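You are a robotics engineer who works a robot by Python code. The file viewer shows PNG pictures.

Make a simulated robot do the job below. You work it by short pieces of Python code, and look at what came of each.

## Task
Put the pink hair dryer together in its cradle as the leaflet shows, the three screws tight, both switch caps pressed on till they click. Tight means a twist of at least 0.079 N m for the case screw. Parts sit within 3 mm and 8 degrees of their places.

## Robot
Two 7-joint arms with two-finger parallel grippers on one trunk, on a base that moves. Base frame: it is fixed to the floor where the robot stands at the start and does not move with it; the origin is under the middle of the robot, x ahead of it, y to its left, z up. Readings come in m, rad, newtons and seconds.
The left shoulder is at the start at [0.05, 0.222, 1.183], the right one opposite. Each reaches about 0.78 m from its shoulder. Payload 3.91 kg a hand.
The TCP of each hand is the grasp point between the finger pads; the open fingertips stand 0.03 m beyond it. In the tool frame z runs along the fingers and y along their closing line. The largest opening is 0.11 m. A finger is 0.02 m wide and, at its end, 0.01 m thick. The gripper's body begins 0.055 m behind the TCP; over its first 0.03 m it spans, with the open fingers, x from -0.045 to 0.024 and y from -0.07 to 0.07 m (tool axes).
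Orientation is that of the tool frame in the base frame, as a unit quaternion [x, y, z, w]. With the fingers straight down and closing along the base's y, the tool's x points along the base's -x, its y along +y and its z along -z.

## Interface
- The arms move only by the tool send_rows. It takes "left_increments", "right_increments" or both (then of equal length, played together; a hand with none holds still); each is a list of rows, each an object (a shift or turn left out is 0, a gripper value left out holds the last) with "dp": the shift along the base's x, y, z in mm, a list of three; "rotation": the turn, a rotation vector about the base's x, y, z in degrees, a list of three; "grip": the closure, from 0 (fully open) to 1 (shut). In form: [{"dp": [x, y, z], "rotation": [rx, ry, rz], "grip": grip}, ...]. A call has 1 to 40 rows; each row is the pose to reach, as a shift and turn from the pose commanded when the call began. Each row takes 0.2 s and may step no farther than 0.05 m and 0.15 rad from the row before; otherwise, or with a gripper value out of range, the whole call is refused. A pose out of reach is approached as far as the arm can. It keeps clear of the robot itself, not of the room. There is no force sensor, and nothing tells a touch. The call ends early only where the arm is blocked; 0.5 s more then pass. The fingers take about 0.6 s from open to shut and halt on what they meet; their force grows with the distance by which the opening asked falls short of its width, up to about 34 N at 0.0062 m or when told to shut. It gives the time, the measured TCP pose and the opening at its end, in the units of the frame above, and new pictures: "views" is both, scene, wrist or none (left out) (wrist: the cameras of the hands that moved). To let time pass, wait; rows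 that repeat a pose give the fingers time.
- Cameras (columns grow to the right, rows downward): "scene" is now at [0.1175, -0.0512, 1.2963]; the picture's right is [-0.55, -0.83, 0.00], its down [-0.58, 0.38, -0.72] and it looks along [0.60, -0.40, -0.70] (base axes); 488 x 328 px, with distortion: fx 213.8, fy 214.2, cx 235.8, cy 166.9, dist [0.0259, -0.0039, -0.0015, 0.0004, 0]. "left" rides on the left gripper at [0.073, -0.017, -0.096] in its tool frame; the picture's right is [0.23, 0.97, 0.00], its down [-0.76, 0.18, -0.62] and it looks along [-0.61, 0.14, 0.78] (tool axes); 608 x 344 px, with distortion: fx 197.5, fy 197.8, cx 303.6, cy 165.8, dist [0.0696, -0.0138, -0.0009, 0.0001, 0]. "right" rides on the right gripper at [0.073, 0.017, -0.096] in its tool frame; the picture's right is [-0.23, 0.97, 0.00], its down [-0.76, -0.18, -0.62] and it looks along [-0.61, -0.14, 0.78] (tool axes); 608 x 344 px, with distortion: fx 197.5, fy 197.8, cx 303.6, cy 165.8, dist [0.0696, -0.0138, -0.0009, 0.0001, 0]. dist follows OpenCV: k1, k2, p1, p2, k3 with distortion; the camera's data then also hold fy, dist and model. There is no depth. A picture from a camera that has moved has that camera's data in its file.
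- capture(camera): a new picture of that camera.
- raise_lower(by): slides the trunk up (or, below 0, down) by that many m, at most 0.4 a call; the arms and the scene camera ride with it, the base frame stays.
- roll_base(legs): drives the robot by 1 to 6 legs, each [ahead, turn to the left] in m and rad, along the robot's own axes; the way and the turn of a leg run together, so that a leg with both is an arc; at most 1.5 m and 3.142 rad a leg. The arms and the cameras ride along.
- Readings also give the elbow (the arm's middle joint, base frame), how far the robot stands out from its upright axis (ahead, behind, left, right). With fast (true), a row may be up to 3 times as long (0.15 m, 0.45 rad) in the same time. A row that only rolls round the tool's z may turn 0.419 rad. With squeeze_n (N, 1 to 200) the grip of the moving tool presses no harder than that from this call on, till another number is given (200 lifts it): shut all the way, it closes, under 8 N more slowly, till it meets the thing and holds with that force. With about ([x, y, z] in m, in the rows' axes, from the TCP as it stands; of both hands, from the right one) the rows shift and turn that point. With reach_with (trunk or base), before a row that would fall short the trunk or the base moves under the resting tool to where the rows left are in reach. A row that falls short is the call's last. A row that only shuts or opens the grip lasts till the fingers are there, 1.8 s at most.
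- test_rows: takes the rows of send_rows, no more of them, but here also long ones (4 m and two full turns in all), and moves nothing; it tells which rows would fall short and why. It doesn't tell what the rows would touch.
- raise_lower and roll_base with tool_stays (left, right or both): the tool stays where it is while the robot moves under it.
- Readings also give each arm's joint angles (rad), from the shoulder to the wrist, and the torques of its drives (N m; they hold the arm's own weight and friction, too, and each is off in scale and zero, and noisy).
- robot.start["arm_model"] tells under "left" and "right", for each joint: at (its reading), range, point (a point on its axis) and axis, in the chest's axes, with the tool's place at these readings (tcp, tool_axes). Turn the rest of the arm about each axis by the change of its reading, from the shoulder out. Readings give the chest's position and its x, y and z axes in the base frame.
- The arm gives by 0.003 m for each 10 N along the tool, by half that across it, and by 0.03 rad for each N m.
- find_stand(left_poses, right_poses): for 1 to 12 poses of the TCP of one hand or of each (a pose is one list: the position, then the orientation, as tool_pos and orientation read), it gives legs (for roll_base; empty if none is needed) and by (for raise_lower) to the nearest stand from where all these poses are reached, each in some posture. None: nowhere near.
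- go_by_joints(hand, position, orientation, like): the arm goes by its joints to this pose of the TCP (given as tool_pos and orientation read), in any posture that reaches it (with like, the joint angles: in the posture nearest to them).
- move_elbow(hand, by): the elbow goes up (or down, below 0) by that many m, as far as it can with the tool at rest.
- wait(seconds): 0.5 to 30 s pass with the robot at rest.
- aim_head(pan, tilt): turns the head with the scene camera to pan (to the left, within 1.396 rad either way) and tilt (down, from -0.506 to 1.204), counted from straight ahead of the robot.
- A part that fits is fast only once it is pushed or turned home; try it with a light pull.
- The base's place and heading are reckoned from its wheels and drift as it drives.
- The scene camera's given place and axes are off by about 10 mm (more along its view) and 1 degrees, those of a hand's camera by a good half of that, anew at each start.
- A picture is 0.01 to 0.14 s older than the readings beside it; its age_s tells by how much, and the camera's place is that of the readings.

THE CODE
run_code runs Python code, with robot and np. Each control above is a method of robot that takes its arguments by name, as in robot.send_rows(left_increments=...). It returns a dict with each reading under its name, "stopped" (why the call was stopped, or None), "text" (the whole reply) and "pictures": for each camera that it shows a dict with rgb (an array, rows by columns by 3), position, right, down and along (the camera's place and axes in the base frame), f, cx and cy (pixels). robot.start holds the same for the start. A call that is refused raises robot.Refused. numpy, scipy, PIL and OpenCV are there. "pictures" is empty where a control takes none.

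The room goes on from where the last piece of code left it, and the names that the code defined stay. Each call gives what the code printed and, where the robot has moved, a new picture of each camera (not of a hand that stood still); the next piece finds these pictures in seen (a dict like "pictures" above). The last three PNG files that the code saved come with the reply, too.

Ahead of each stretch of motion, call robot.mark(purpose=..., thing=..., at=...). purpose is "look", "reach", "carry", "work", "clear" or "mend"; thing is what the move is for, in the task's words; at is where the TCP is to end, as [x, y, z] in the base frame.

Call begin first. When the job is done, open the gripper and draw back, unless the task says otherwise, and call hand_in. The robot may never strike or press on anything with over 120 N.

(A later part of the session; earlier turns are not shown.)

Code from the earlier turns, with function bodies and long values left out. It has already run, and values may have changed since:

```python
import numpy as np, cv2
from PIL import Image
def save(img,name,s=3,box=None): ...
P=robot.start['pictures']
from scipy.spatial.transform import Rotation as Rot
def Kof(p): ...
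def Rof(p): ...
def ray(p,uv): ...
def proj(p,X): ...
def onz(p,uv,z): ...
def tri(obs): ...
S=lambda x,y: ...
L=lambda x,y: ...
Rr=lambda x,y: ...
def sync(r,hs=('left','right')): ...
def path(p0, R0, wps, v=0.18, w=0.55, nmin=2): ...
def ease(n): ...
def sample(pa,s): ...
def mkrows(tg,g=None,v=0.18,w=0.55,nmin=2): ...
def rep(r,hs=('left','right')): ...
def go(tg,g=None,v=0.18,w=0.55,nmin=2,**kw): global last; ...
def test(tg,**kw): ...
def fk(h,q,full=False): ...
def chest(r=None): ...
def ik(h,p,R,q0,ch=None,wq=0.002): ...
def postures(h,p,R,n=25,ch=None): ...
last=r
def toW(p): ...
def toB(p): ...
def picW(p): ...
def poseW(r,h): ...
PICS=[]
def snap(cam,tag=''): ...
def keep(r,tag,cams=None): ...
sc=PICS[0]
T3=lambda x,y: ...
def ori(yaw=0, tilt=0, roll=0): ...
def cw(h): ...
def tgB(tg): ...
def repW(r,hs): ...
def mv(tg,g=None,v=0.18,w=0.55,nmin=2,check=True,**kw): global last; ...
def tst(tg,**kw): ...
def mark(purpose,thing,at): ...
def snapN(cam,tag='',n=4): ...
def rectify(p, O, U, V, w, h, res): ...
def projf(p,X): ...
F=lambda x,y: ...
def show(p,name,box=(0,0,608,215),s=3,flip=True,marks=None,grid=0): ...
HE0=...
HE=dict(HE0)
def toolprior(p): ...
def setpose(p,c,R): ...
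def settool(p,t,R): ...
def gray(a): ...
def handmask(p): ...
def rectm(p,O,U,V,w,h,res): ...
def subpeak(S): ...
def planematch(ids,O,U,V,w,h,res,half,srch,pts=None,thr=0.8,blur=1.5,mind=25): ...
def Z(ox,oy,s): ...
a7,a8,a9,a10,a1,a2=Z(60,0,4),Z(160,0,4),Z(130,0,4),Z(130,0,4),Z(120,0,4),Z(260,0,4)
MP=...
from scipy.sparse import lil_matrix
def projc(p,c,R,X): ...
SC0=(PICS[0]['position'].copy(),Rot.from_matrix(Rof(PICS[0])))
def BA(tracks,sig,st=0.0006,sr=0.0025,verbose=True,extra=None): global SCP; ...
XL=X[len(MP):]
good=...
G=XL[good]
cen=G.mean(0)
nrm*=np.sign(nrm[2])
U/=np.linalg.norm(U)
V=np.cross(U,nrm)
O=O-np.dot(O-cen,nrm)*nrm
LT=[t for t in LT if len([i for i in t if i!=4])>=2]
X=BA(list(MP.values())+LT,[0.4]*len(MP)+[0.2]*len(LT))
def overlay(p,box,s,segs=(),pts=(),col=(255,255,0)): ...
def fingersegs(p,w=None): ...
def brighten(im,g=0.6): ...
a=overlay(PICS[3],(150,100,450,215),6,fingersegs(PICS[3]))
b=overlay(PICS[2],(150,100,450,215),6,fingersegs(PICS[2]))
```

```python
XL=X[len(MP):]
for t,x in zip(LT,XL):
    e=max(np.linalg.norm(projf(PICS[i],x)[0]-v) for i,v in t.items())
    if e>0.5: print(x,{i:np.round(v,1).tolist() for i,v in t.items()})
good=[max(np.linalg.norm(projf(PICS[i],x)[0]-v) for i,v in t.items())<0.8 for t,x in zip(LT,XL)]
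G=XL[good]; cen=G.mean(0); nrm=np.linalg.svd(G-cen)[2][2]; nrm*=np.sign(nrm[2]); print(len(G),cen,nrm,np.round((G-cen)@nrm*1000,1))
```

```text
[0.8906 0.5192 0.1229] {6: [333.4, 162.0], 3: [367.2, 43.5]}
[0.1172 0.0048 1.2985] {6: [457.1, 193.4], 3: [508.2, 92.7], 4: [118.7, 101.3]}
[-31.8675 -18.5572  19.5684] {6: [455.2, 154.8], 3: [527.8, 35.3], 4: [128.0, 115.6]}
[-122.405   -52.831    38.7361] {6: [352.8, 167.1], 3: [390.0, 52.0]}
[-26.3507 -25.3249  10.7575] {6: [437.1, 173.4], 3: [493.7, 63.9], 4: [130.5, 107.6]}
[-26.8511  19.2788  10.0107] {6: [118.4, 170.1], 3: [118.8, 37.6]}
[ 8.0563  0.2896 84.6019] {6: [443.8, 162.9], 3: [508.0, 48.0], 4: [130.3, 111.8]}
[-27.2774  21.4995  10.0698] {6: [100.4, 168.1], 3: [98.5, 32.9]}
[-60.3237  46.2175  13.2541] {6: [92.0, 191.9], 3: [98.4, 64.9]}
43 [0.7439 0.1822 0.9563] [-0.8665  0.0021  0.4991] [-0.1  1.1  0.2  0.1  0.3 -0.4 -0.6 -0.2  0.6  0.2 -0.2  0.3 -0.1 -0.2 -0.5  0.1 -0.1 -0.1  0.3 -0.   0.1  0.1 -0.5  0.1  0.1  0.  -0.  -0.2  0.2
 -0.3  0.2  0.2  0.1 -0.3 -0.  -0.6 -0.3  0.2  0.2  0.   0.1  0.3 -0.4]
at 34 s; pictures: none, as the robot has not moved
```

```python
from scipy.optimize._numdiff import approx_derivative,group_columns
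def BA(tracks,sig,st=0.0006,sr=0.0025,verbose=True,extra=None,planes=(),fixed=None):
    # planes: list of (indices, sigma, horizontal?) ; extra(he)->residuals
    ids=sorted({i for t in tracks for i in t}); hid=[i for i in ids if PICS[i]['cam']!='scene']
    X0=np.array([tri([(PICS[i],tuple(v)) for i,v in t.items()])[0] for t in tracks])
    off={i:18+6*k for k,i in enumerate(hid)}; nP=18+6*len(hid); nX=nP+3*len(planes)
    obs={i:([k for k,t in enumerate(tracks) if i in t],np.array([t[i] for t in tracks if i in t])) for i in ids}
    pri={i:toolprior(PICS[i]) for i in hid}; sig=np.array(sig); wt={i:np.ones(len(obs[i][0])) for i in ids}
    pl=[]
    for idx,s,hz in planes:
        G=X0[idx]; cen=np.median(G,0); B=np.eye(3) if hz else np.linalg.svd(G-cen)[2]; pl.append((idx,s,hz,cen,B))
    def unpack(x):
        he={h:(HE0[h][0]+x[o:o+3]*1e-3,Rot.from_rotvec(x[o+3:o+6]*1e-2)*HE0[h][1]) for h,o in(('left',0),('right',6))}
        scp=(SC0[0]+x[12:15]*1e-3,Rot.from_rotvec(x[15:18]*1e-2)*SC0[1])
        T={i:(pri[i][0]+x[off[i]:off[i]+3]*1e-3,Rot.from_rotvec(x[off[i]+3:off[i]+6]*1e-2)*pri[i][1]) for i in hid}
        return he,scp,T,X0+x[nX:].reshape(-1,3)*1e-3
    def cams(he,scp,T,i):
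        if i in T: t,R=T[i]; h=he[PICS[i]['cam']]; return t+R.apply(h[0]),(R*h[1]).as_matrix()
        return scp[0],scp[1].as_matrix()
    def f(x,upd=False):
        he,scp,T,X=unpack(x); out=[]
        for i in ids:
            k,uv=obs[i]; e=(projc(PICS[i],*cams(he,scp,T,i),X[k])-uv)/sig[k,None]/(1.5 if PICS[i]['cam']=='scene' else 1)
            if upd: wt[i]=1/np.sqrt(1+np.sum(e*e,1)/4)
            out.append((e*wt[i][:,None]).ravel())
        out.append(x[:18]/np.array([6]*3+[1.1]*3+[6]*3+[1.1]*3+[12]*3+[2]*3))
        out.append(x[18:nP]/np.tile([st*1e3]*3+[sr*1e2]*3,len(hid)))
        out.append(x[nP:nX]/np.array([[20,1e-3,1e-3] if p[2] else [20,20,20] for p in pl]).ravel())
        for j,(idx,s,hz,cen,B) in enumerate(pl):
            a=(X[idx]-cen)@B.T; y=x[nP+3*j:nP+3*j+3]; out.append((a[:,2]-y[0]*1e-3-1e-2*(y[1]*a[:,0]+y[2]*a[:,1]))/s)
        if extra: out.append(extra(he))
        return np.concatenate(out)
    n=nX+X0.size; x=np.zeros(n); m=len(f(x)); Sp=lil_matrix((m,n)); r0=0
    for i in ids:
        for k in obs[i][0]:
            Sp[r0:r0+2,nX+3*k:nX+3*k+3]=1
            o={'left':0,'right':6,'scene':12}[PICS[i]['cam']]; Sp[r0:r0+2,o:o+6]=1
            if i in off: Sp[r0:r0+2,off[i]:off[i]+6]=1
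            r0+=2
    for j in range(nX): Sp[r0+j,j]=1
    r0+=nX
    for j,p in enumerate(pl):
        for k in p[0]: Sp[r0,nX+3*k:nX+3*k+3]=1; Sp[r0,nP+3*j:nP+3*j+3]=1; r0+=1
    if extra: Sp[r0:,:12]=1
    gr=group_columns(Sp)
    for it in range(25):
        r_=f(x,it>=2); J=approx_derivative(f,x,method='2-point',abs_step=1e-4,sparsity=(Sp,gr)).tocsr(); H=(J.T@J).toarray()
        d=np.linalg.solve(H+1e-4*np.eye(n),-(J.T@r_)); x=x+d
        if it>4 and np.abs(d[:nP]).max()<0.01: break
    he,scp,T,X=unpack(x); HE.update(he); sd=np.sqrt(np.diag(np.linalg.inv(H+1e-9*np.eye(n))))
    global SCP; SCP=scp
    for p in PICS:
        if p['cam']=='scene': setpose(p,*scp)
        elif p['id'] in T: settool(p,*T[p['id']])
        else: settool(p,*p.get('T',toolprior(p)))
    if verbose:
        print('cost %.0f'%np.sum(f(x)**2),'n',m-n,'it',it)
        for nme,o in(('left',0),('right',6),('scene',12)): print(nme,np.round(x[o:o+3],2),np.round(x[o+3:o+6]*.573,2),'sd',np.round(sd[o:o+3],2),np.round(sd[o+3:o+6]*.573,2))
        for i in ids:
            k,uv=obs[i]; e=np.linalg.norm(projf(PICS[i],X[k])-uv,axis=1)
            print(i,PICS[i]['cam'],len(k),'med %.2f max %.2f'%(np.median(e),e.max()),*((np.round(x[off[i]:off[i]+3],2),np.round(x[off[i]+3:off[i]+6]*.573,2)) if i in off else ''))
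    return X
U=np.cross([0,0,1],nrm);U/=np.linalg.norm(U); V=np.cross(U,nrm); O=O-np.dot(O-cen,nrm)*nrm
LT=planematch([6,3,9,2,7,1,8,4,10],O+np.array([0,0.01,0]),U,V,0.43,0.31,0.0005,16,6,thr=0.85,mind=22)
LT+=planematch([2,7,8,1,6,9,4,10],O+np.array([0,0.01,0]),U,V,0.43,0.31,0.0005,14,8,thr=0.85,mind=22,blur=3)
LT=[t for t in LT if len([i for i in t if i!=4])>=2]
print(len(LT),{i:sum(i in t for t in LT) for i in range(11)})
def runBA(**k):
    names=list(MP); rim=[names.index(n) for n in('frontN','frontF','rearF','junc')]
    X=BA(list(MP.values())+LT,[0.4]*len(MP)+[0.2]*len(LT),planes=[(list(range(len(MP),len(MP)+len(LT))),0.0002,False),(rim,0.0005,True)],**k)
    return dict(zip(names,X))
PT=runBA()
for k,x in PT.items(): print(k,x)
```

```text
127 {0: 0, 1: 8, 2: 63, 3: 47, 4: 112, 5: 0, 6: 103, 7: 14, 8: 16, 9: 43, 10: 1}
cost 100 n 612 it 5
left [ 6.74 -5.57 -5.83] [-0.8  -0.25 -0.18] sd [0.58 0.6  0.99] [0.1  0.11 0.1 ]
right [5.82 2.83 2.52] [ 0.02 -0.26 -0.04] sd [0.79 0.78 1.33] [0.12 0.15 0.12]
scene [-18.28   3.59   1.41] [1.   0.4  0.28] sd [1.81 2.43 3.06] [0.13 0.27 0.17]
0 scene 4 med 0.43 max 0.59
1 left 17 med 0.23 max 1.02 [0.2  0.09 0.27] [ 0.07 -0.02  0.01]
2 right 71 med 0.05 max 0.87 [0.07 0.04 0.12] [0.02 0.05 0.07]
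3 left 47 med 0.03 max 0.15 [0.02 0.23 0.27] [ 0.03 -0.02 -0.1 ]
4 scene 112 med 0.09 max 0.46
6 left 103 med 0.04 max 0.42 [-0.19 -0.36 -0.26] [ 0.03 -0.02 -0.14]
7 left 23 med 0.11 max 0.48 [-0.18 -0.05  0.1 ] [0.08 0.12 0.15]
8 right 23 med 0.08 max 0.35 [-0.04  0.14 -0.06] [-0.05 -0.07 -0.02]
9 left 48 med 0.05 max 0.50 [ 0.04  0.01 -0.36] [-0.06 -0.04  0.06]
10 right 7 med 0.30 max 0.85 [ 0.14 -0.11 -0.09] [ 0.01  0.02 -0.04]
stopNL [0.5226 0.1988 0.8764]
stopFL [0.5819 0.1988 0.8767]
stopFR [0.5821 0.1906 0.8771]
lug [ 0.6006 -0.0245  0.8825]
frontN [0.522  0.1444 0.8832]
frontF [0.5826 0.1445 0.8836]
rearF [ 0.5914 -0.0853  0.8839]
boss1 [ 0.4037 -0.0237  0.8841]
boss2 [ 0.4951 -0.025   0.8856]
redstem [ 0.4613 -0.1094  0.875 ]
bluestem [ 0.4614 -0.1687  0.8743]
postF_NL [0.5136 0.0944 0.8817]
postR_NL [ 0.5024 -0.0549  0.8816]
junc [0.5112 0.0013 0.883 ]
scr1 [ 0.4067 -0.234   0.8576]
scr2 [ 0.4517 -0.2341  0.8576]
at 34 s; pictures: none, as the robot has not moved
```

```python
def ortho(p,z,xr,yr,res=0.0002,step=0.01,g=0.75,lines=False,segs=()):
    # up=+X, right=-Y
    im=rectify(p,(xr[1],yr[1],z),(0,-1,0),(-1,0,0),yr[1]-yr[0],xr[1]-xr[0],res); im=brighten(im,g).copy()
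    H,Wd=im.shape[:2]
    xs=np.arange(np.ceil(xr[0]/step)*step,xr[1]+1e-9,step); ys=np.arange(np.ceil(yr[0]/step)*step,yr[1]+1e-9,step)
    for x in xs:
        v=int(round((xr[1]-x)/res)); cv2.line(im,(0,v),(8,v),(255,255,0),1); cv2.putText(im,'%d'%round(x*1000),(10,v+4),0,0.42,(255,255,0),1,cv2.LINE_AA)
        for y in ys:
            u=int(round((yr[1]-y)/res)); cv2.drawMarker(im,(u,v),(0,255,255),cv2.MARKER_CROSS,5,1)
    for y in ys:
        u=int(round((yr[1]-y)/res)); cv2.line(im,(u,0),(u,8),(255,255,0),1); cv2.putText(im,'%d'%round(y*1000),(u-12,22),0,0.42,(255,255,0),1,cv2.LINE_AA)
    for sg in segs:
        sg=np.array(sg); cv2.polylines(im,[np.round(np.stack([(yr[1]-sg[:,1])/res,(xr[1]-sg[:,0])/res],1)*16).astype(np.int32)],False,(255,255,0),1,cv2.LINE_AA,4)
    return im
def sv(im,n): Image.fromarray(im).save(n)
sv(np.hstack([ortho(PICS[i],0.8835,(0.51,0.60),(0.075,0.155),0.0001) for i in(7,9)]),'a.png')
sv(np.hstack([ortho(PICS[i],0.8835,(0.495,0.61),(-0.095,0.03),0.00014) for i in(7,10)]),'b.png')
```

```text
at 34 s; pictures: a.png, b.png
```

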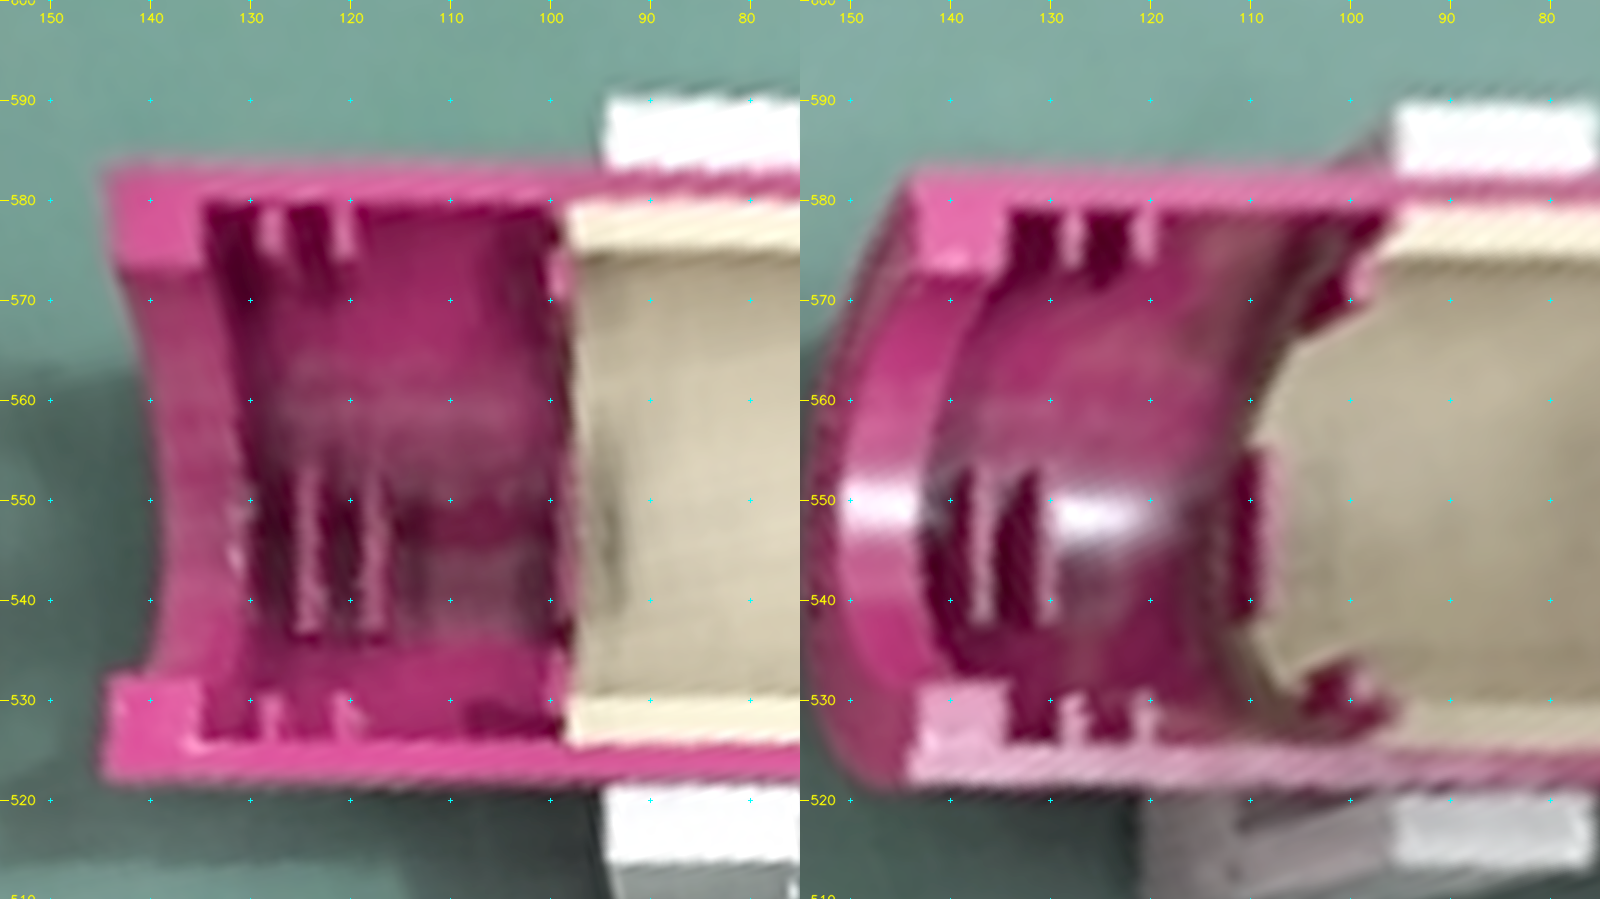

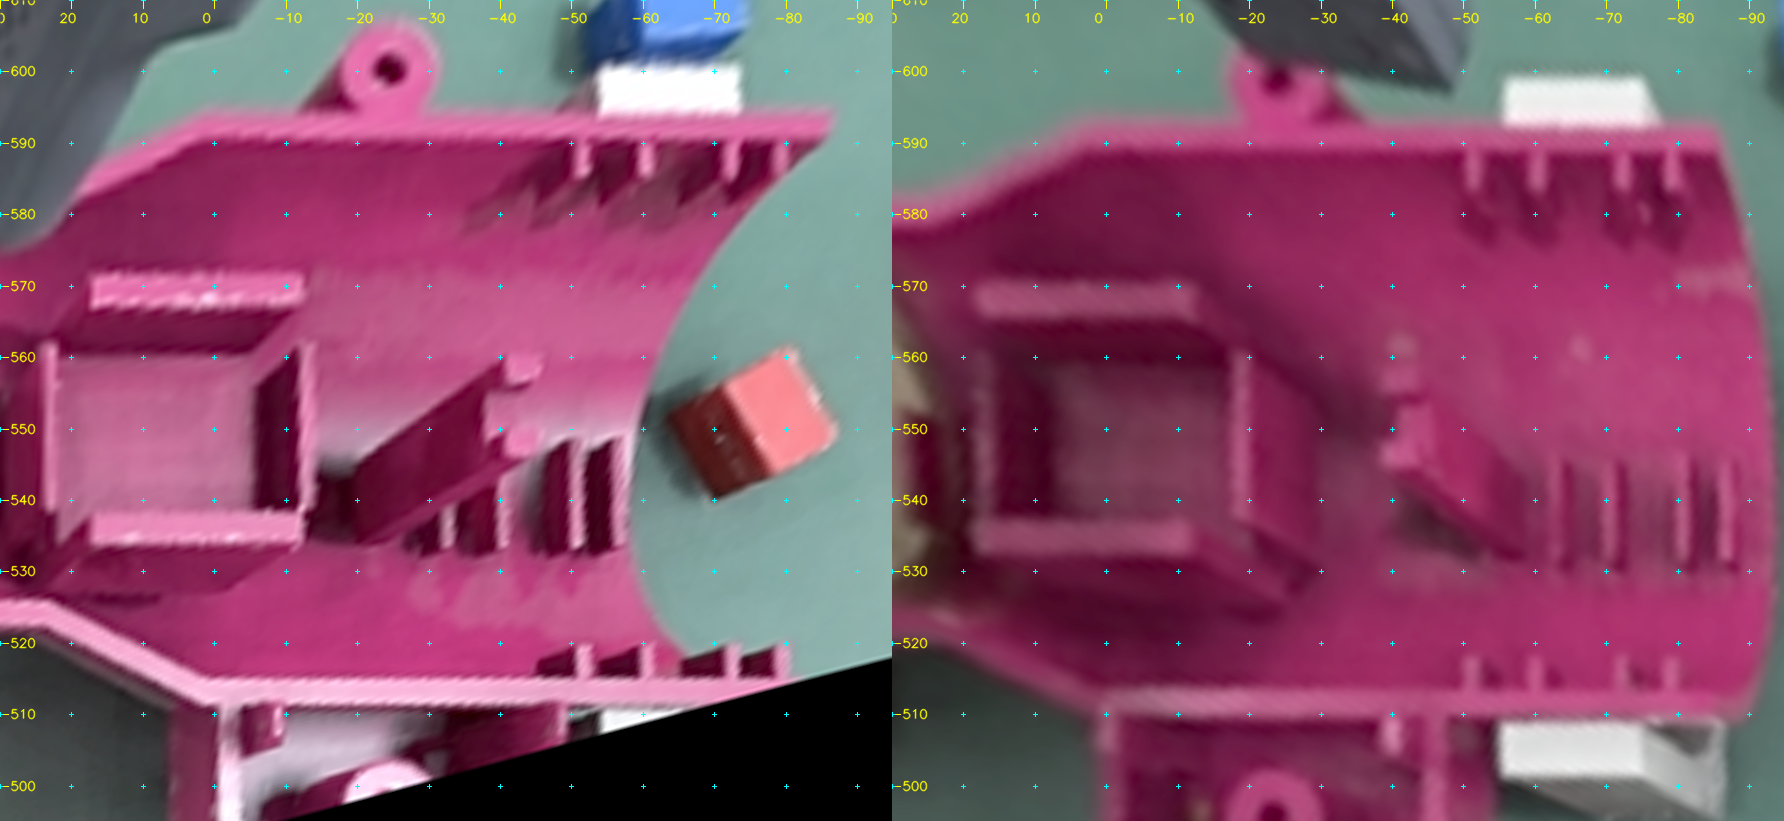

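```python
def opix(i,X,Y,z): return projf(PICS[i],np.array([X/1000,Y/1000,z]))[0]
def o7(u,v): return opix(7,610-0.14*v,30-0.14*u,0.8835)
def o10(u,v): return opix(10,610-0.14*v,30-0.14*(u-892),0.8835)
for k,(a,b) in enumerate(zip([(582,176),(646,176),(732,177),(780,177),(584,647),(648,647),(733,648),(782,648),(197,290),(196,530)],[(1473,190),(1538,190),(1623,190),(1672,190),(1472,659),(1537,659),(1622,660),(1672,660),(1086,301),(1085,538)])):
    MP['rib%d'%k]={7:o7(*a),10:o10(*b)}
PT=runBA()
for k,x in PT.items(): print(k,x,end='; ')
sv(np.hstack([ortho(PICS[i],0.8835,(0.36,0.52),(-0.06,0.01),0.00016) for i in(8,10,2,1)]),'a.png')
sv(np.hstack([ortho(PICS[i],0.86,(0.33,0.56),(0.22,0.42),0.00025) for i in(1,7)]),'b.png')
```

```text
cost 107 n 622 it 8
left [ 7.02 -5.44 -5.5 ] [-0.79 -0.24 -0.12] sd [0.58 0.61 0.99] [0.1  0.11 0.1 ]
right [5.81 2.12 2.38] [ 0.01 -0.17 -0.09] sd [0.78 0.75 1.29] [0.12 0.14 0.12]
scene [-18.47   3.76   2.25] [1.01 0.49 0.23] sd [1.82 2.45 3.07] [0.13 0.27 0.17]
0 scene 4 med 0.47 max 0.61
1 left 17 med 0.19 max 0.99 [0.27 0.2  0.29] [ 0.08 -0.02  0.03]
2 right 71 med 0.05 max 1.37 [ 0.2  -0.15  0.01] [0.02 0.02 0.03]
3 left 47 med 0.03 max 0.14 [-0.02  0.12  0.28] [ 0.01 -0.01 -0.1 ]
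4 scene 112 med 0.09 max 0.46
6 left 103 med 0.04 max 0.42 [-0.15 -0.41 -0.26] [ 0.02 -0.   -0.13]
7 left 33 med 0.10 max 1.30 [-0.3   0.1   0.07] [0.09 0.09 0.09]
8 right 23 med 0.08 max 0.52 [-0.07  0.38 -0.19] [-0.05 -0.08 -0.07]
9 left 48 med 0.04 max 0.53 [-0.06 -0.03 -0.36] [-0.06 -0.02  0.07]
10 right 17 med 0.15 max 1.18 [ 0.17 -0.22  0.15] [-0.04  0.04  0.04]
stopNL [0.5224 0.199  0.876 ]; stopFL [0.5819 0.199  0.8762]; stopFR [0.582  0.1908 0.8766]; lug [ 0.6004 -0.0247  0.8816]; frontN [0.5218 0.1447 0.8828]; frontF [0.5824 0.1447 0.8832]; rearF [ 0.5919 -0.0857  0.8834]; boss1 [ 0.4037 -0.0237  0.883 ]; boss2 [ 0.4956 -0.0246  0.8844]; redstem [ 0.4619 -0.1098  0.8733]; bluestem [ 0.4614 -0.1691  0.8735]; postF_NL [0.5134 0.0945 0.881 ]; postR_NL [ 0.5028 -0.0549  0.8806]; junc [0.5107 0.0016 0.8826]; scr1 [ 0.4065 -0.2346  0.857 ]; scr2 [ 0.4516 -0.2347  0.857 ]; rib0 [ 0.5845 -0.0514  0.883 ]; rib1 [ 0.5846 -0.0604  0.8829]; rib2 [ 0.5845 -0.0724  0.883 ]; rib3 [ 0.5846 -0.0793  0.8829]; rib4 [ 0.5186 -0.0514  0.8831]; rib5 [ 0.5186 -0.0605  0.883 ]; rib6 [ 0.5185 -0.0724  0.883 ]; rib7 [ 0.5185 -0.0794  0.8829]; rib8 [0.5686 0.0027 0.8833]; rib9 [0.5352 0.0028 0.8832];
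at 34 s; pictures: a.png, b.png
```

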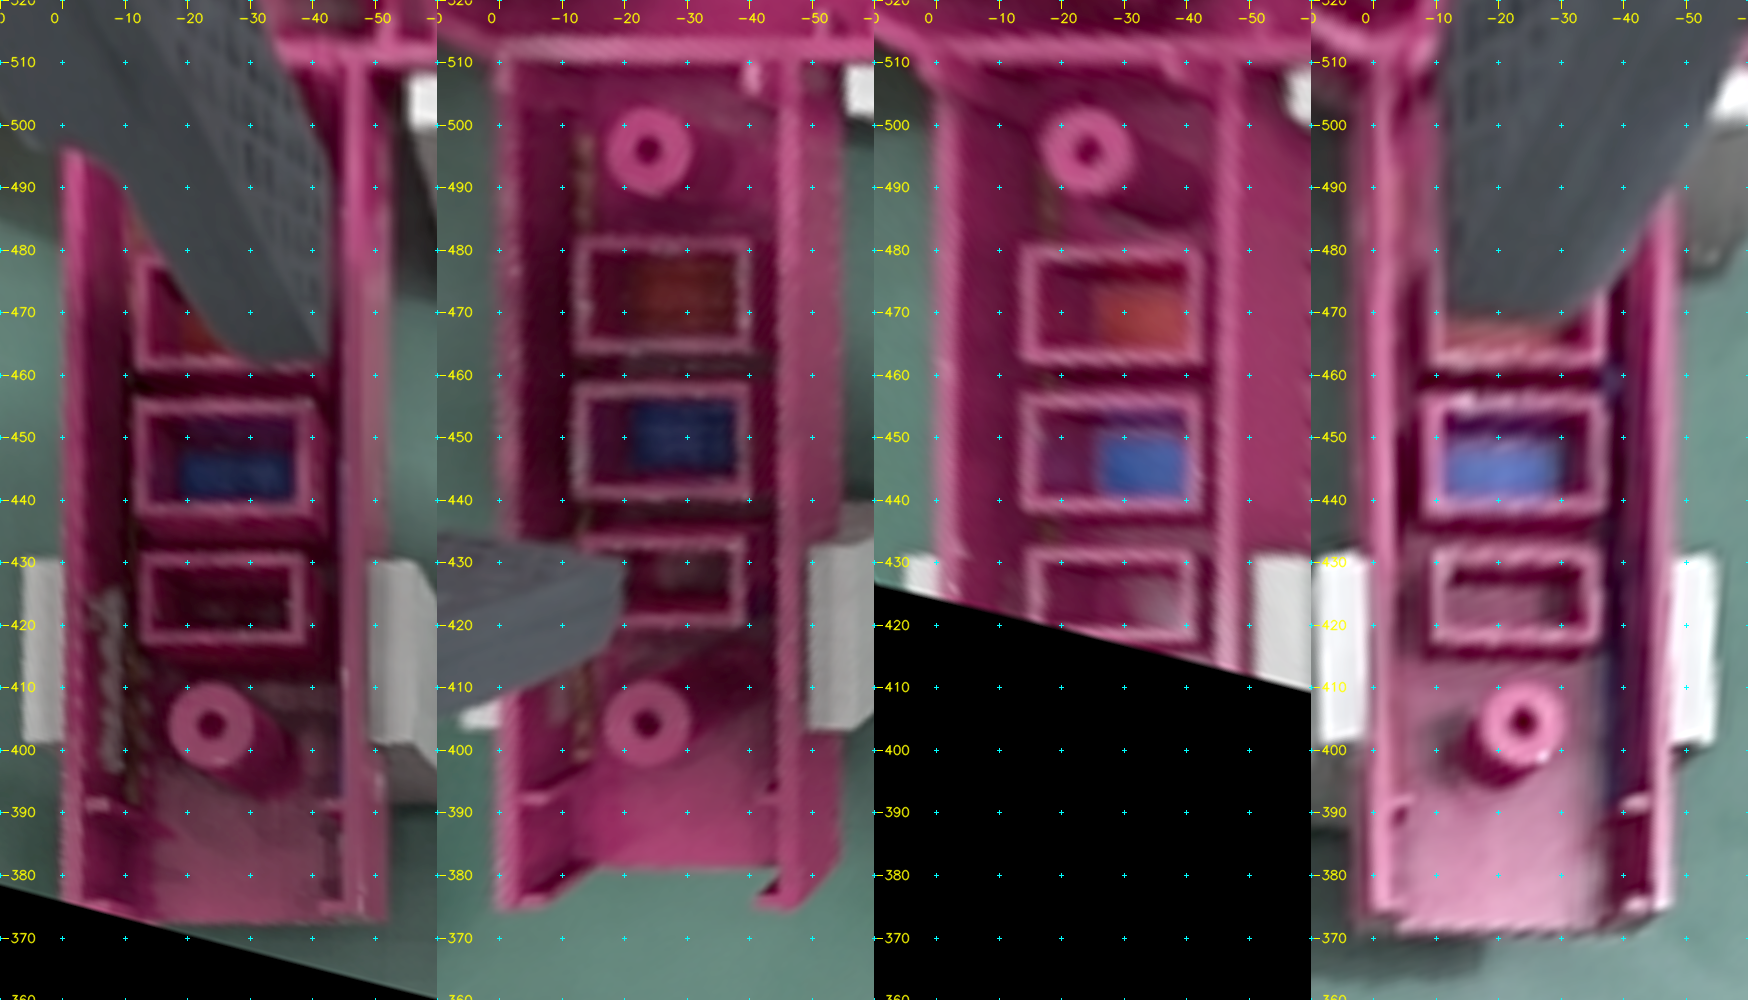

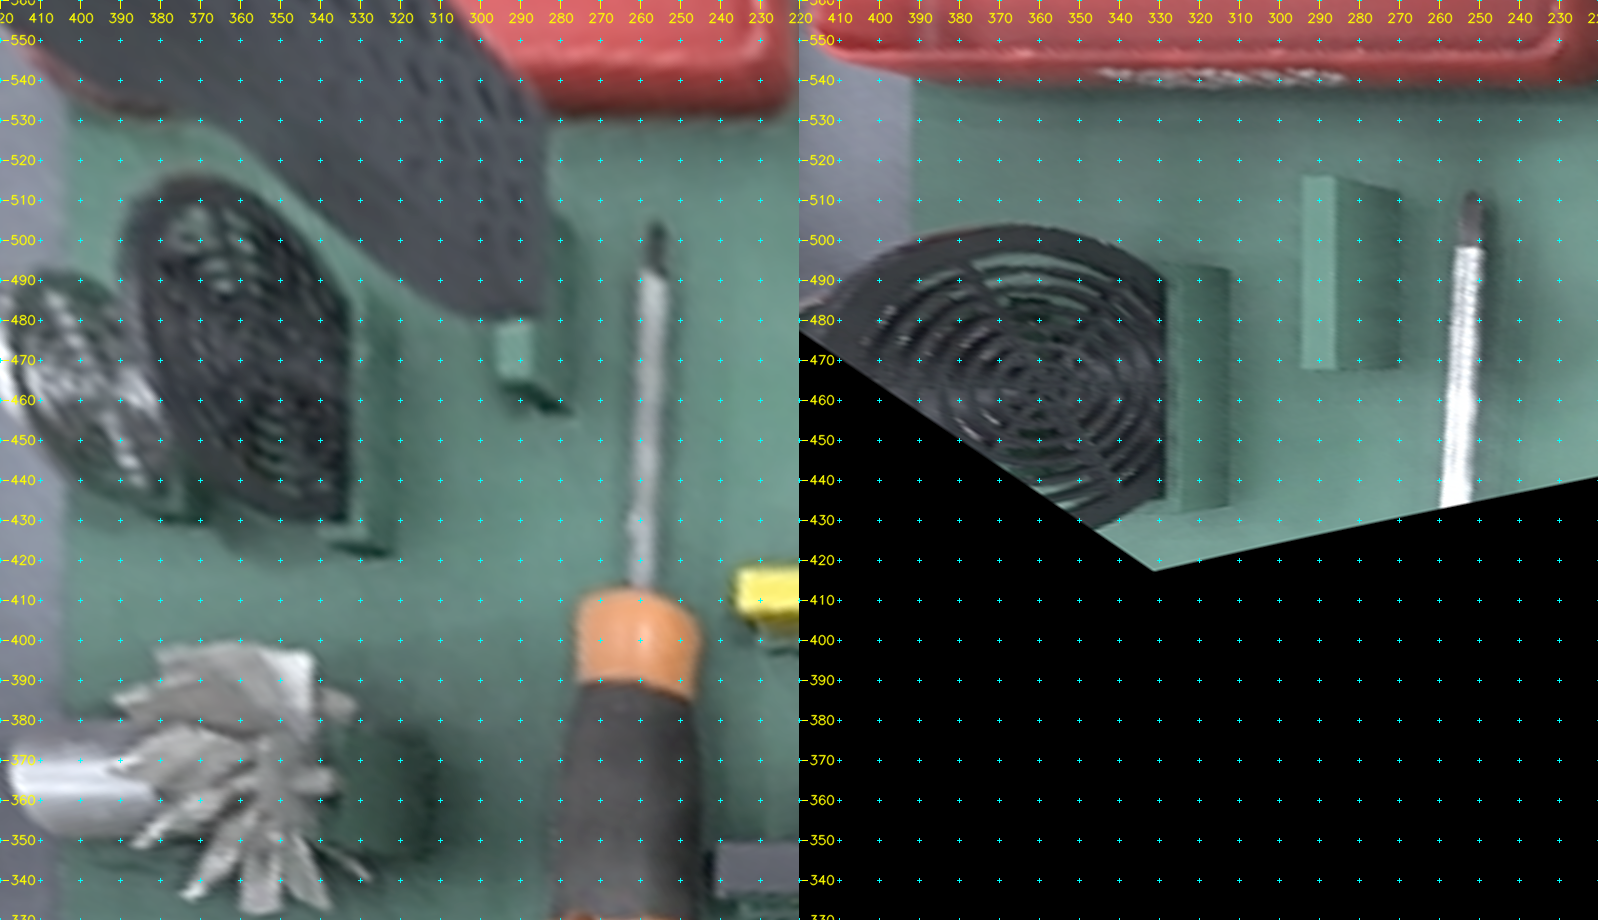

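```python
for k,t in MP.items():
    e={i:np.round(projf(PICS[i],PT[k])[0]-v,1).tolist() for i,v in t.items() if np.linalg.norm(projf(PICS[i],PT[k])[0]-v)>0.6}
    if e: print(k,e)
print('peg',tri([(PICS[8],a8(594,278)),(PICS[2],a2(845,41)),(PICS[1],a1(214,224))]))
print('stop base',tri([(PICS[7],a7(1267,345)),(PICS[9],a9(770,241))]), tri([(PICS[7],a7(1185,521)),(PICS[1],a1(805,673))]))
print('post base',tri([(PICS[8],a8(805,533)),(PICS[10],a10(693,404))]),tri([(PICS[8],a8(748,545)),(PICS[10],a10(663,337)),(PICS[2],a2(862,305))]))
sv(np.hstack([ortho(PICS[i],0.86,(0.31,0.43),(-0.25,-0.12),0.00022,g=0.5) for i in(8,0,2)]),'a.png')
sv(brighten(overlay(PICS[0],(290,195,440,270),10),0.6),'b.png')
```

```text
frontN {1: [-0.3, 1.0]}
rearF {7: [0.3, 1.3], 10: [0.4, -0.7], 2: [-0.2, -0.6]}
boss2 {0: [-0.2, 0.6]}
redstem {2: [-1.2, 0.7]}
junc {10: [1.0, 0.6]}
peg (array([ 0.4068, -0.1093,  0.8383]), [array([-0.1,  0.6]), array([ 0.2, -0.1]), array([ 0.1, -0.3])])
stop base (array([0.5226, 0.1899, 0.8393]), [array([-0.3,  0.6]), array([-0.6, -0.4])]) (array([0.5821, 0.1914, 0.8334]), [array([-0.4, -0.3]), array([0.2, 0.2])])
post base (array([ 0.5024, -0.0545,  0.8356]), [array([0.7, 0.2]), array([-0.1, -0.9])]) (array([ 0.5033, -0.0742,  0.8337]), [array([ 0.3, -0.1]), array([-0.1, -0.5]), array([0.1, 0.1])])
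at 34 s; pictures: a.png, b.png
```

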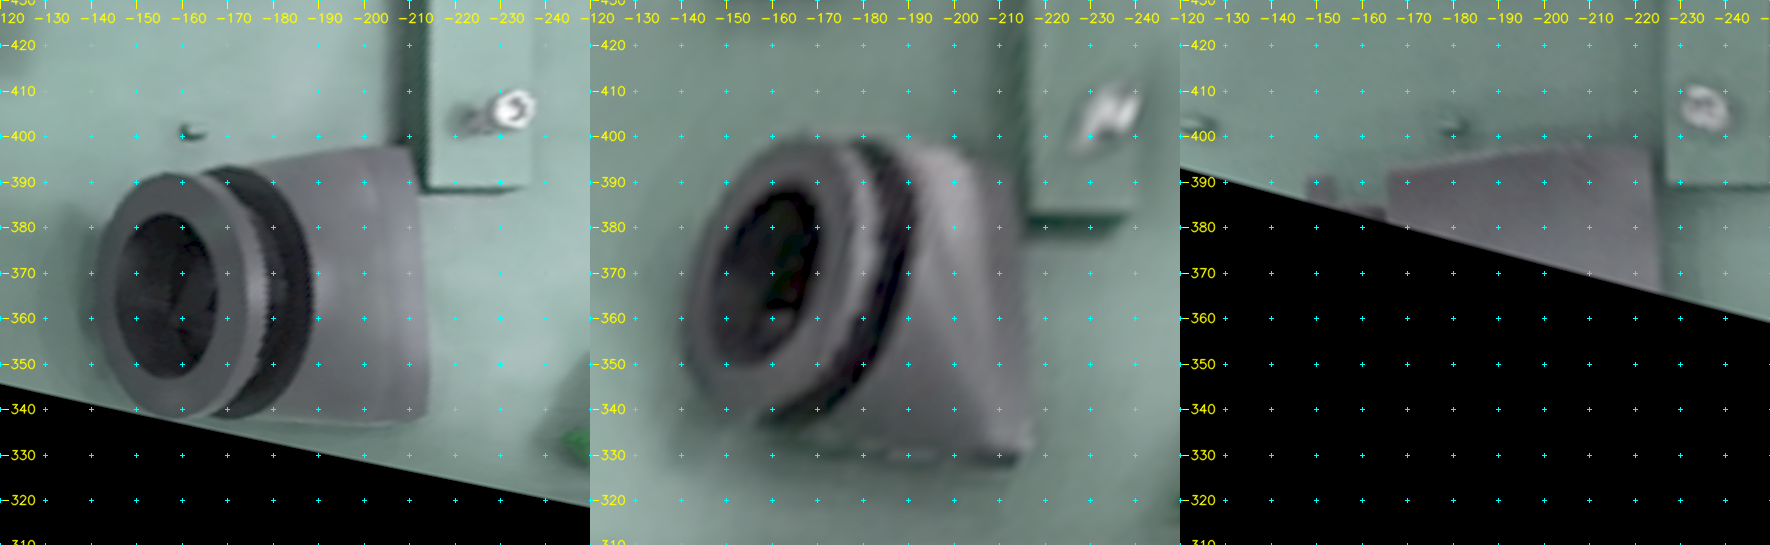

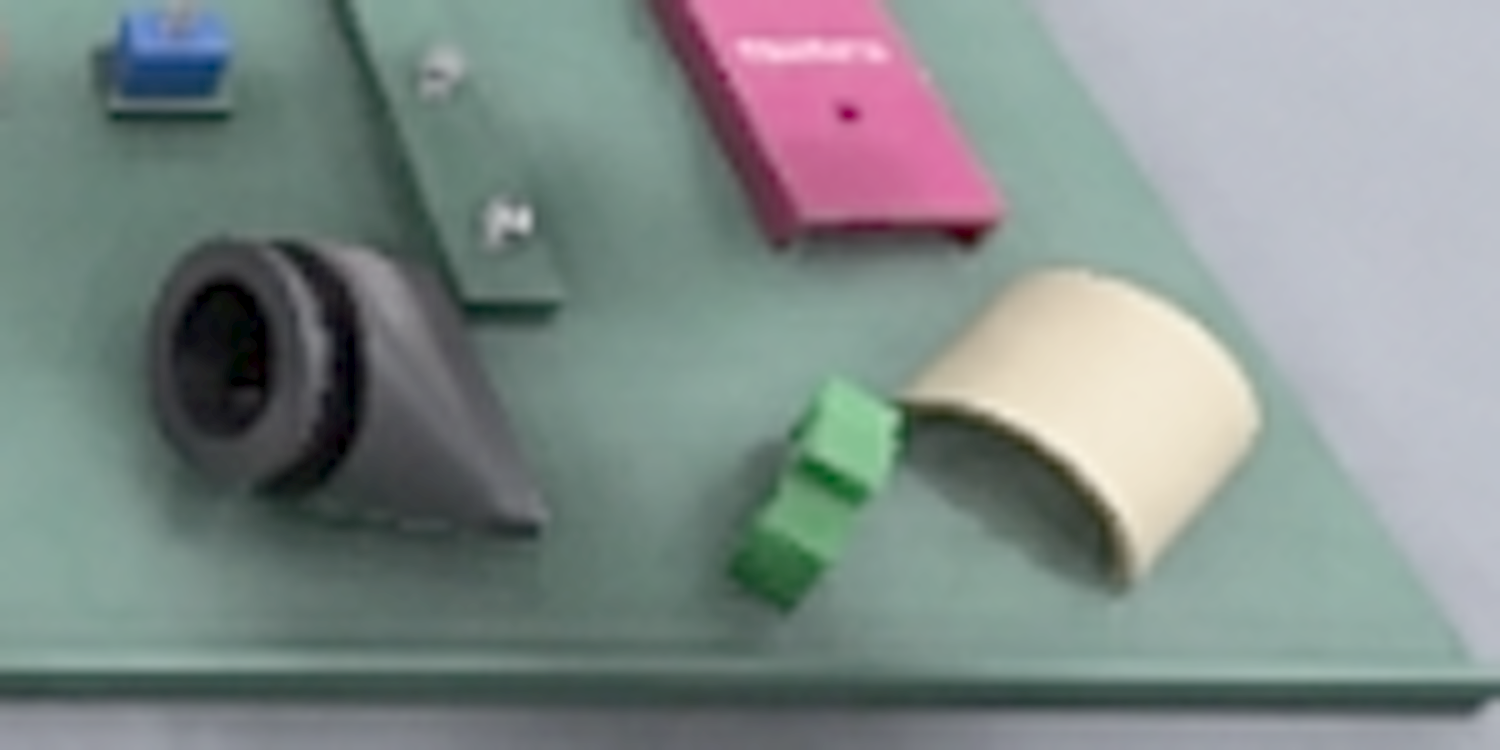

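```python
a=brighten(overlay(PICS[9],(0,0,150,170),5),0.6); b=brighten(overlay(PICS[10],(458,0,608,170),5),0.6)
sv(np.hstack([a,b]),'a.png')
print('table edge',onz(sc,T3(735,826),0.828))
for z in(0.83,0.7,0.6,0.5,0.4,0.3): print(z,onz(PICS[9],(85,70),z),onz(PICS[10],(503,50),z))
```

```text
table edge [ 0.2851 -0.0053  0.828 ]
0.83 [0.2936 0.0731 0.83  ] [ 0.298  -0.0164  0.83  ]
0.7 [ 0.1931 -0.0073  0.7   ] [0.2056 0.0474 0.7   ]
0.6 [ 0.1158 -0.0692  0.6   ] [0.1345 0.0964 0.6   ]
0.5 [ 0.0385 -0.131   0.5   ] [0.0634 0.1454 0.5   ]
0.4 [-0.0389 -0.1929  0.4   ] [-0.0077  0.1944  0.4   ]
0.3 [-0.1162 -0.2547  0.3   ] [-0.0788  0.2435  0.3   ]
at 34 s; pictures: a.png
```

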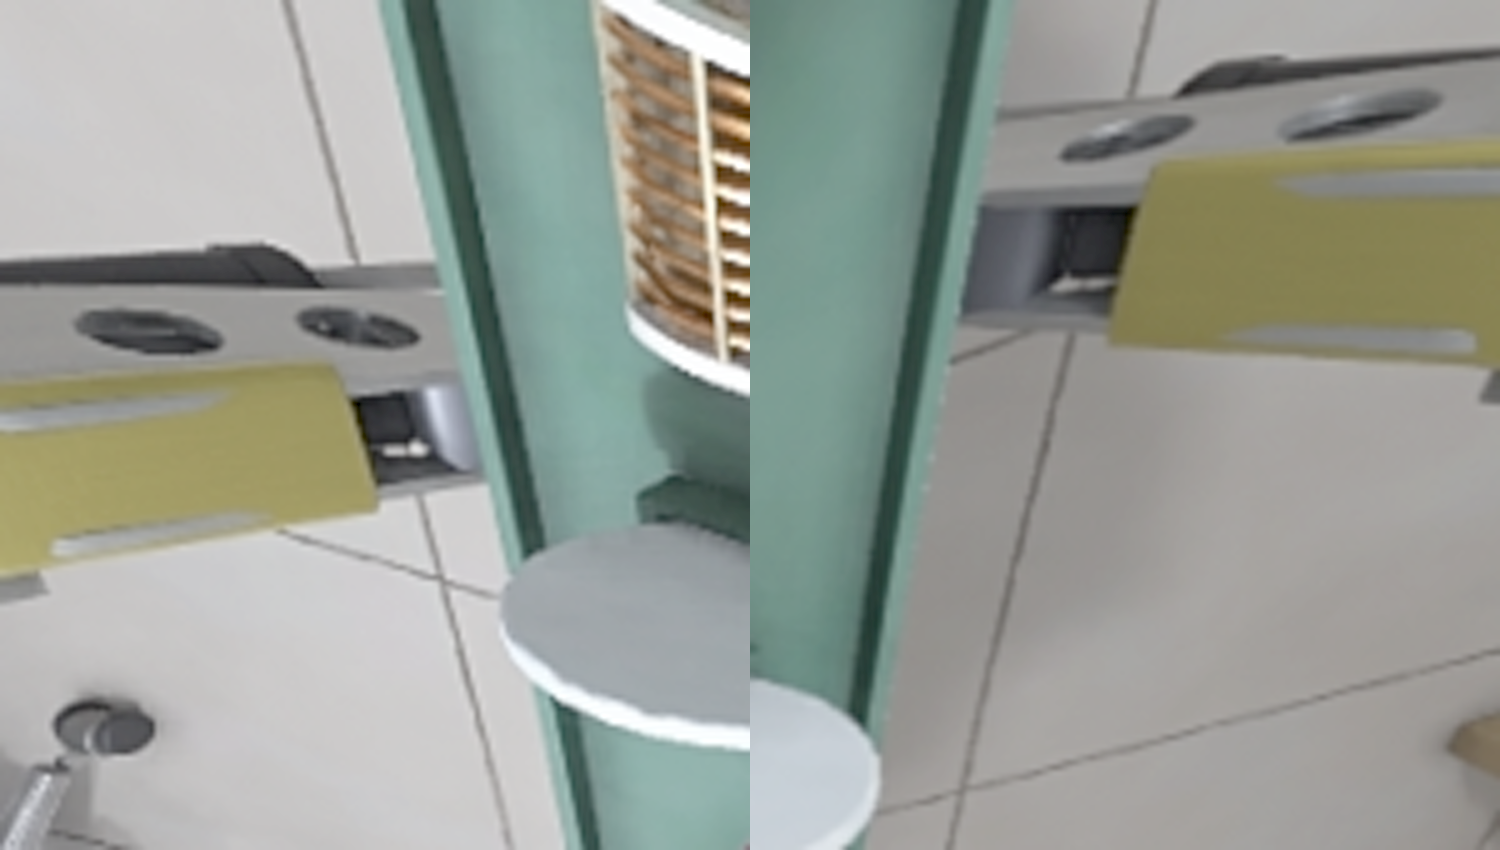

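```python
A=Z(0,0,5);B=lambda x,y:Z(458,0,5)(x-750,y)
print(tri([(PICS[9],tuple(A(335,366))),(PICS[10],tuple(B(1112,343)))]))
print(tri([(PICS[9],tuple(A(378,511))),(PICS[10],tuple(B(1153,168)))]))
print(tri([(PICS[9],tuple(A(232,395))),(PICS[10],tuple(B(1222,335)))]))
print(tri([(PICS[9],tuple(A(410,450))),(PICS[10],tuple(B(1090,285)))]))
print('legs',onz(sc,T3(290,920),0),onz(sc,T3(1035,925),0),'shelf',[onz(sc,T3(700,897),z) for z in(0.1,0.2,0.3)])
L0=picW(P['right']);S0=picW(P['scene'])
print('upper shelf corner',tri([(L0,(611/2.5,338/2.5)),(S0,(1052/3,552/3))]))
print('lower shelf corner',tri([(L0,(640/2.5,272/2.5)),(S0,(1003/3,655/3))]))
```

```text
(array([0.2422, 0.0367, 0.7935]), [array([-2.5, -0.3]), array([-2.5,  0.3])])
(array([ 0.2437, -0.0027,  0.7946]), [array([-1.7, -0.1]), array([-2.1,  0.4])])
(array([0.2368, 0.0325, 0.8131]), [array([-2.1, -0.2]), array([-2.1,  0.2])])
(array([0.252 , 0.0189, 0.7938]), [array([-3.9, -0.3]), array([-4.3,  0.7])])
legs [0.4341 0.7597 0.    ] [ 0.4262 -0.5299  0.    ] shelf [array([0.4379, 0.0408, 0.1   ]), array([0.411 , 0.0377, 0.2   ]), array([0.3841, 0.0346, 0.3   ])]
upper shelf corner (array([ 0.4284, -0.494 ,  0.4733]), [array([0.2, 3.8]), array([1.5, 3.2])])
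lower shelf corner (array([ 0.4152, -0.4907,  0.1918]), [array([0.2, 2.2]), array([0.9, 1.9])])
at 34 s; pictures: none, as the robot has not moved
```

```python
segs=[[(x,0,z) for z in np.linspace(0,1.1,23)] for x in(0,0.1,0.2,0.28)]
pts=[(x,0,z) for x in(0,0.1,0.2,0.28) for z in(0.2,0.4,0.6,0.8)]
a=brighten(overlay(PICS[9],(0,0,200,344),4,segs,pts),0.6); b=brighten(overlay(PICS[10],(408,0,608,344),4,segs,pts),0.6)
sv(np.hstack([a,b]),'a.png')
```

```text
at 34 s; pictures: a.png
```

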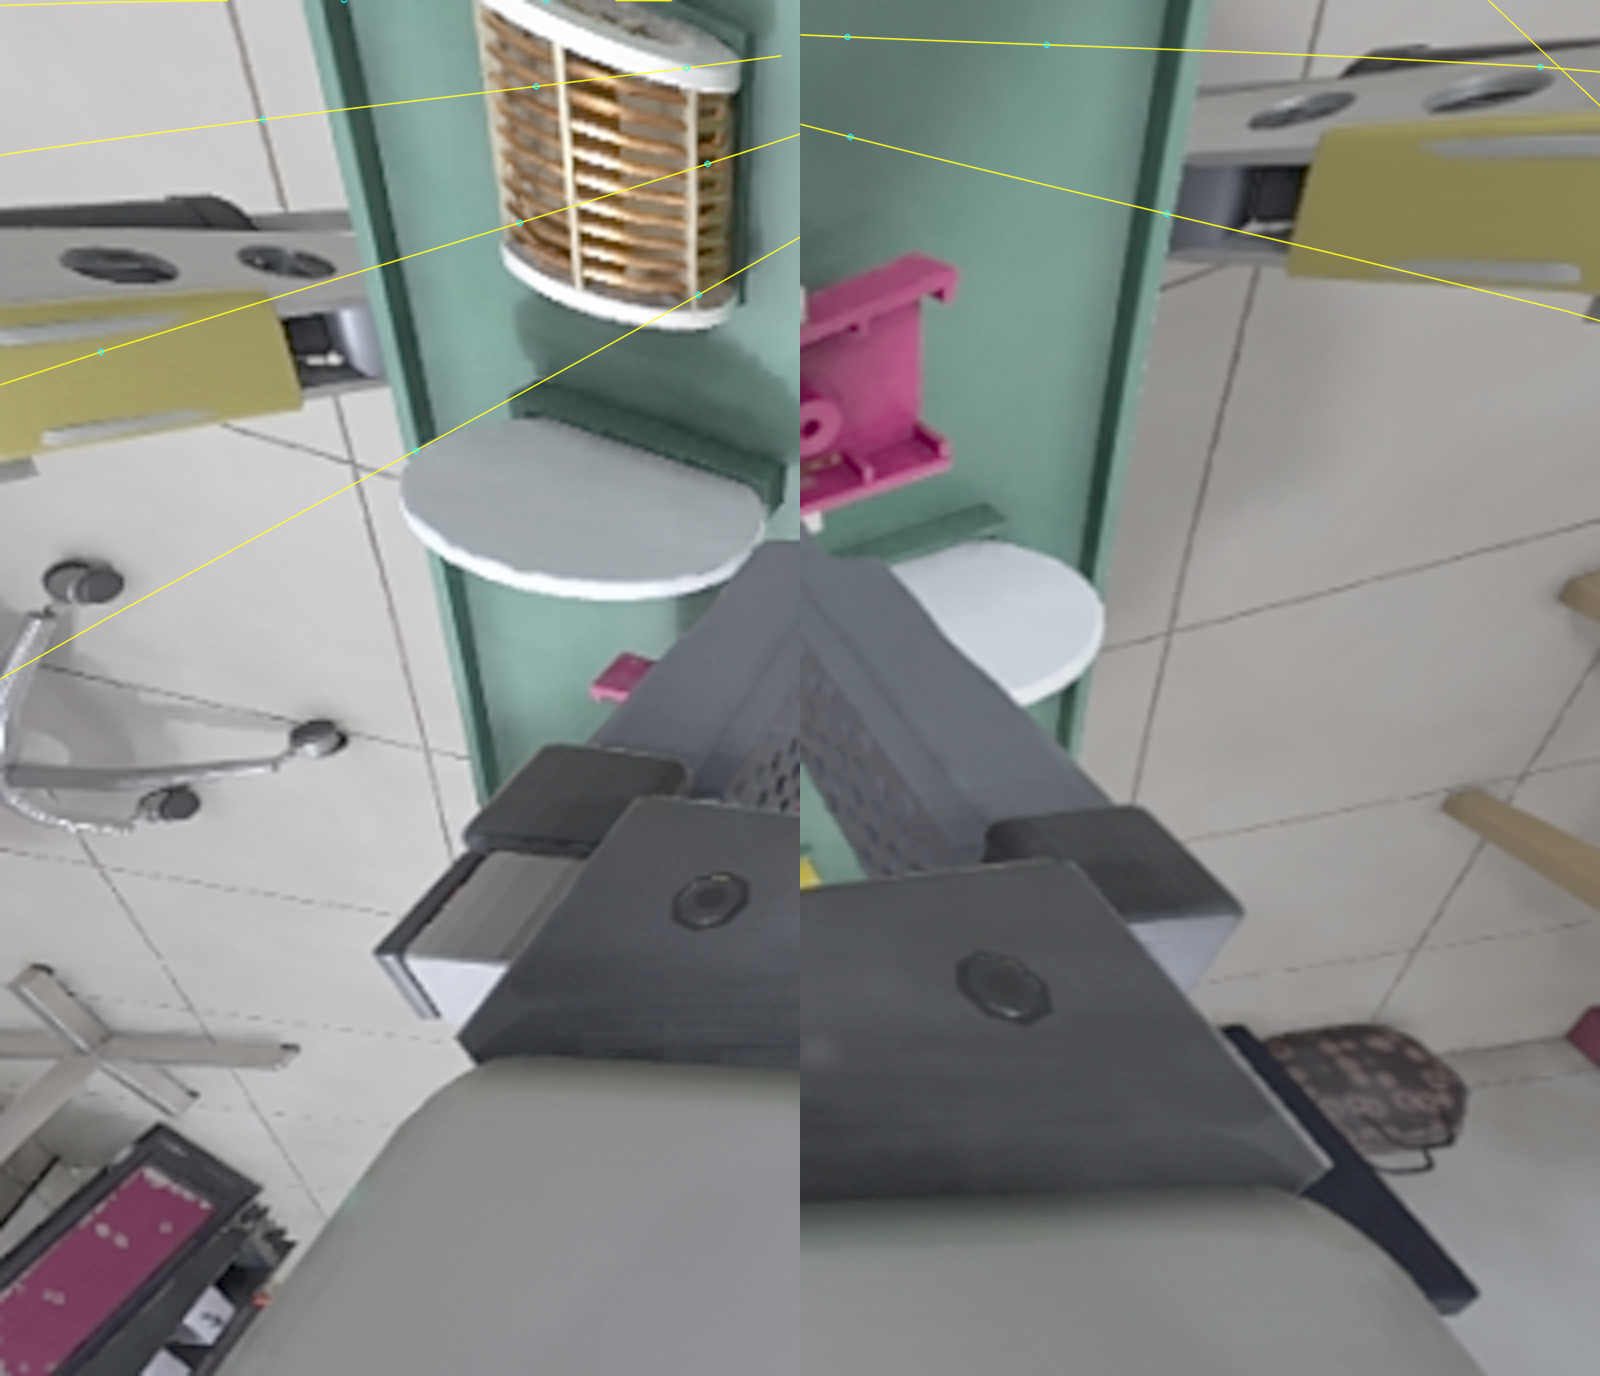

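```python
robot.mark(purpose='look',thing='gap between trunk and bench',at=last['right_tool_pos'])
r=robot.aim_head(pan=0.0,tilt=1.15); last=r
sd=picW(r['pictures']['scene']); print(sd['position'],sd['along'])
sv(brighten(overlay(sd,(0,0,488,328),3),0.7),'a.png')
```

```text
[0.1054 0.0003 1.2641] [ 0.4095  0.0004 -0.9123]
at 35 s; pictures: scene, a.png
```

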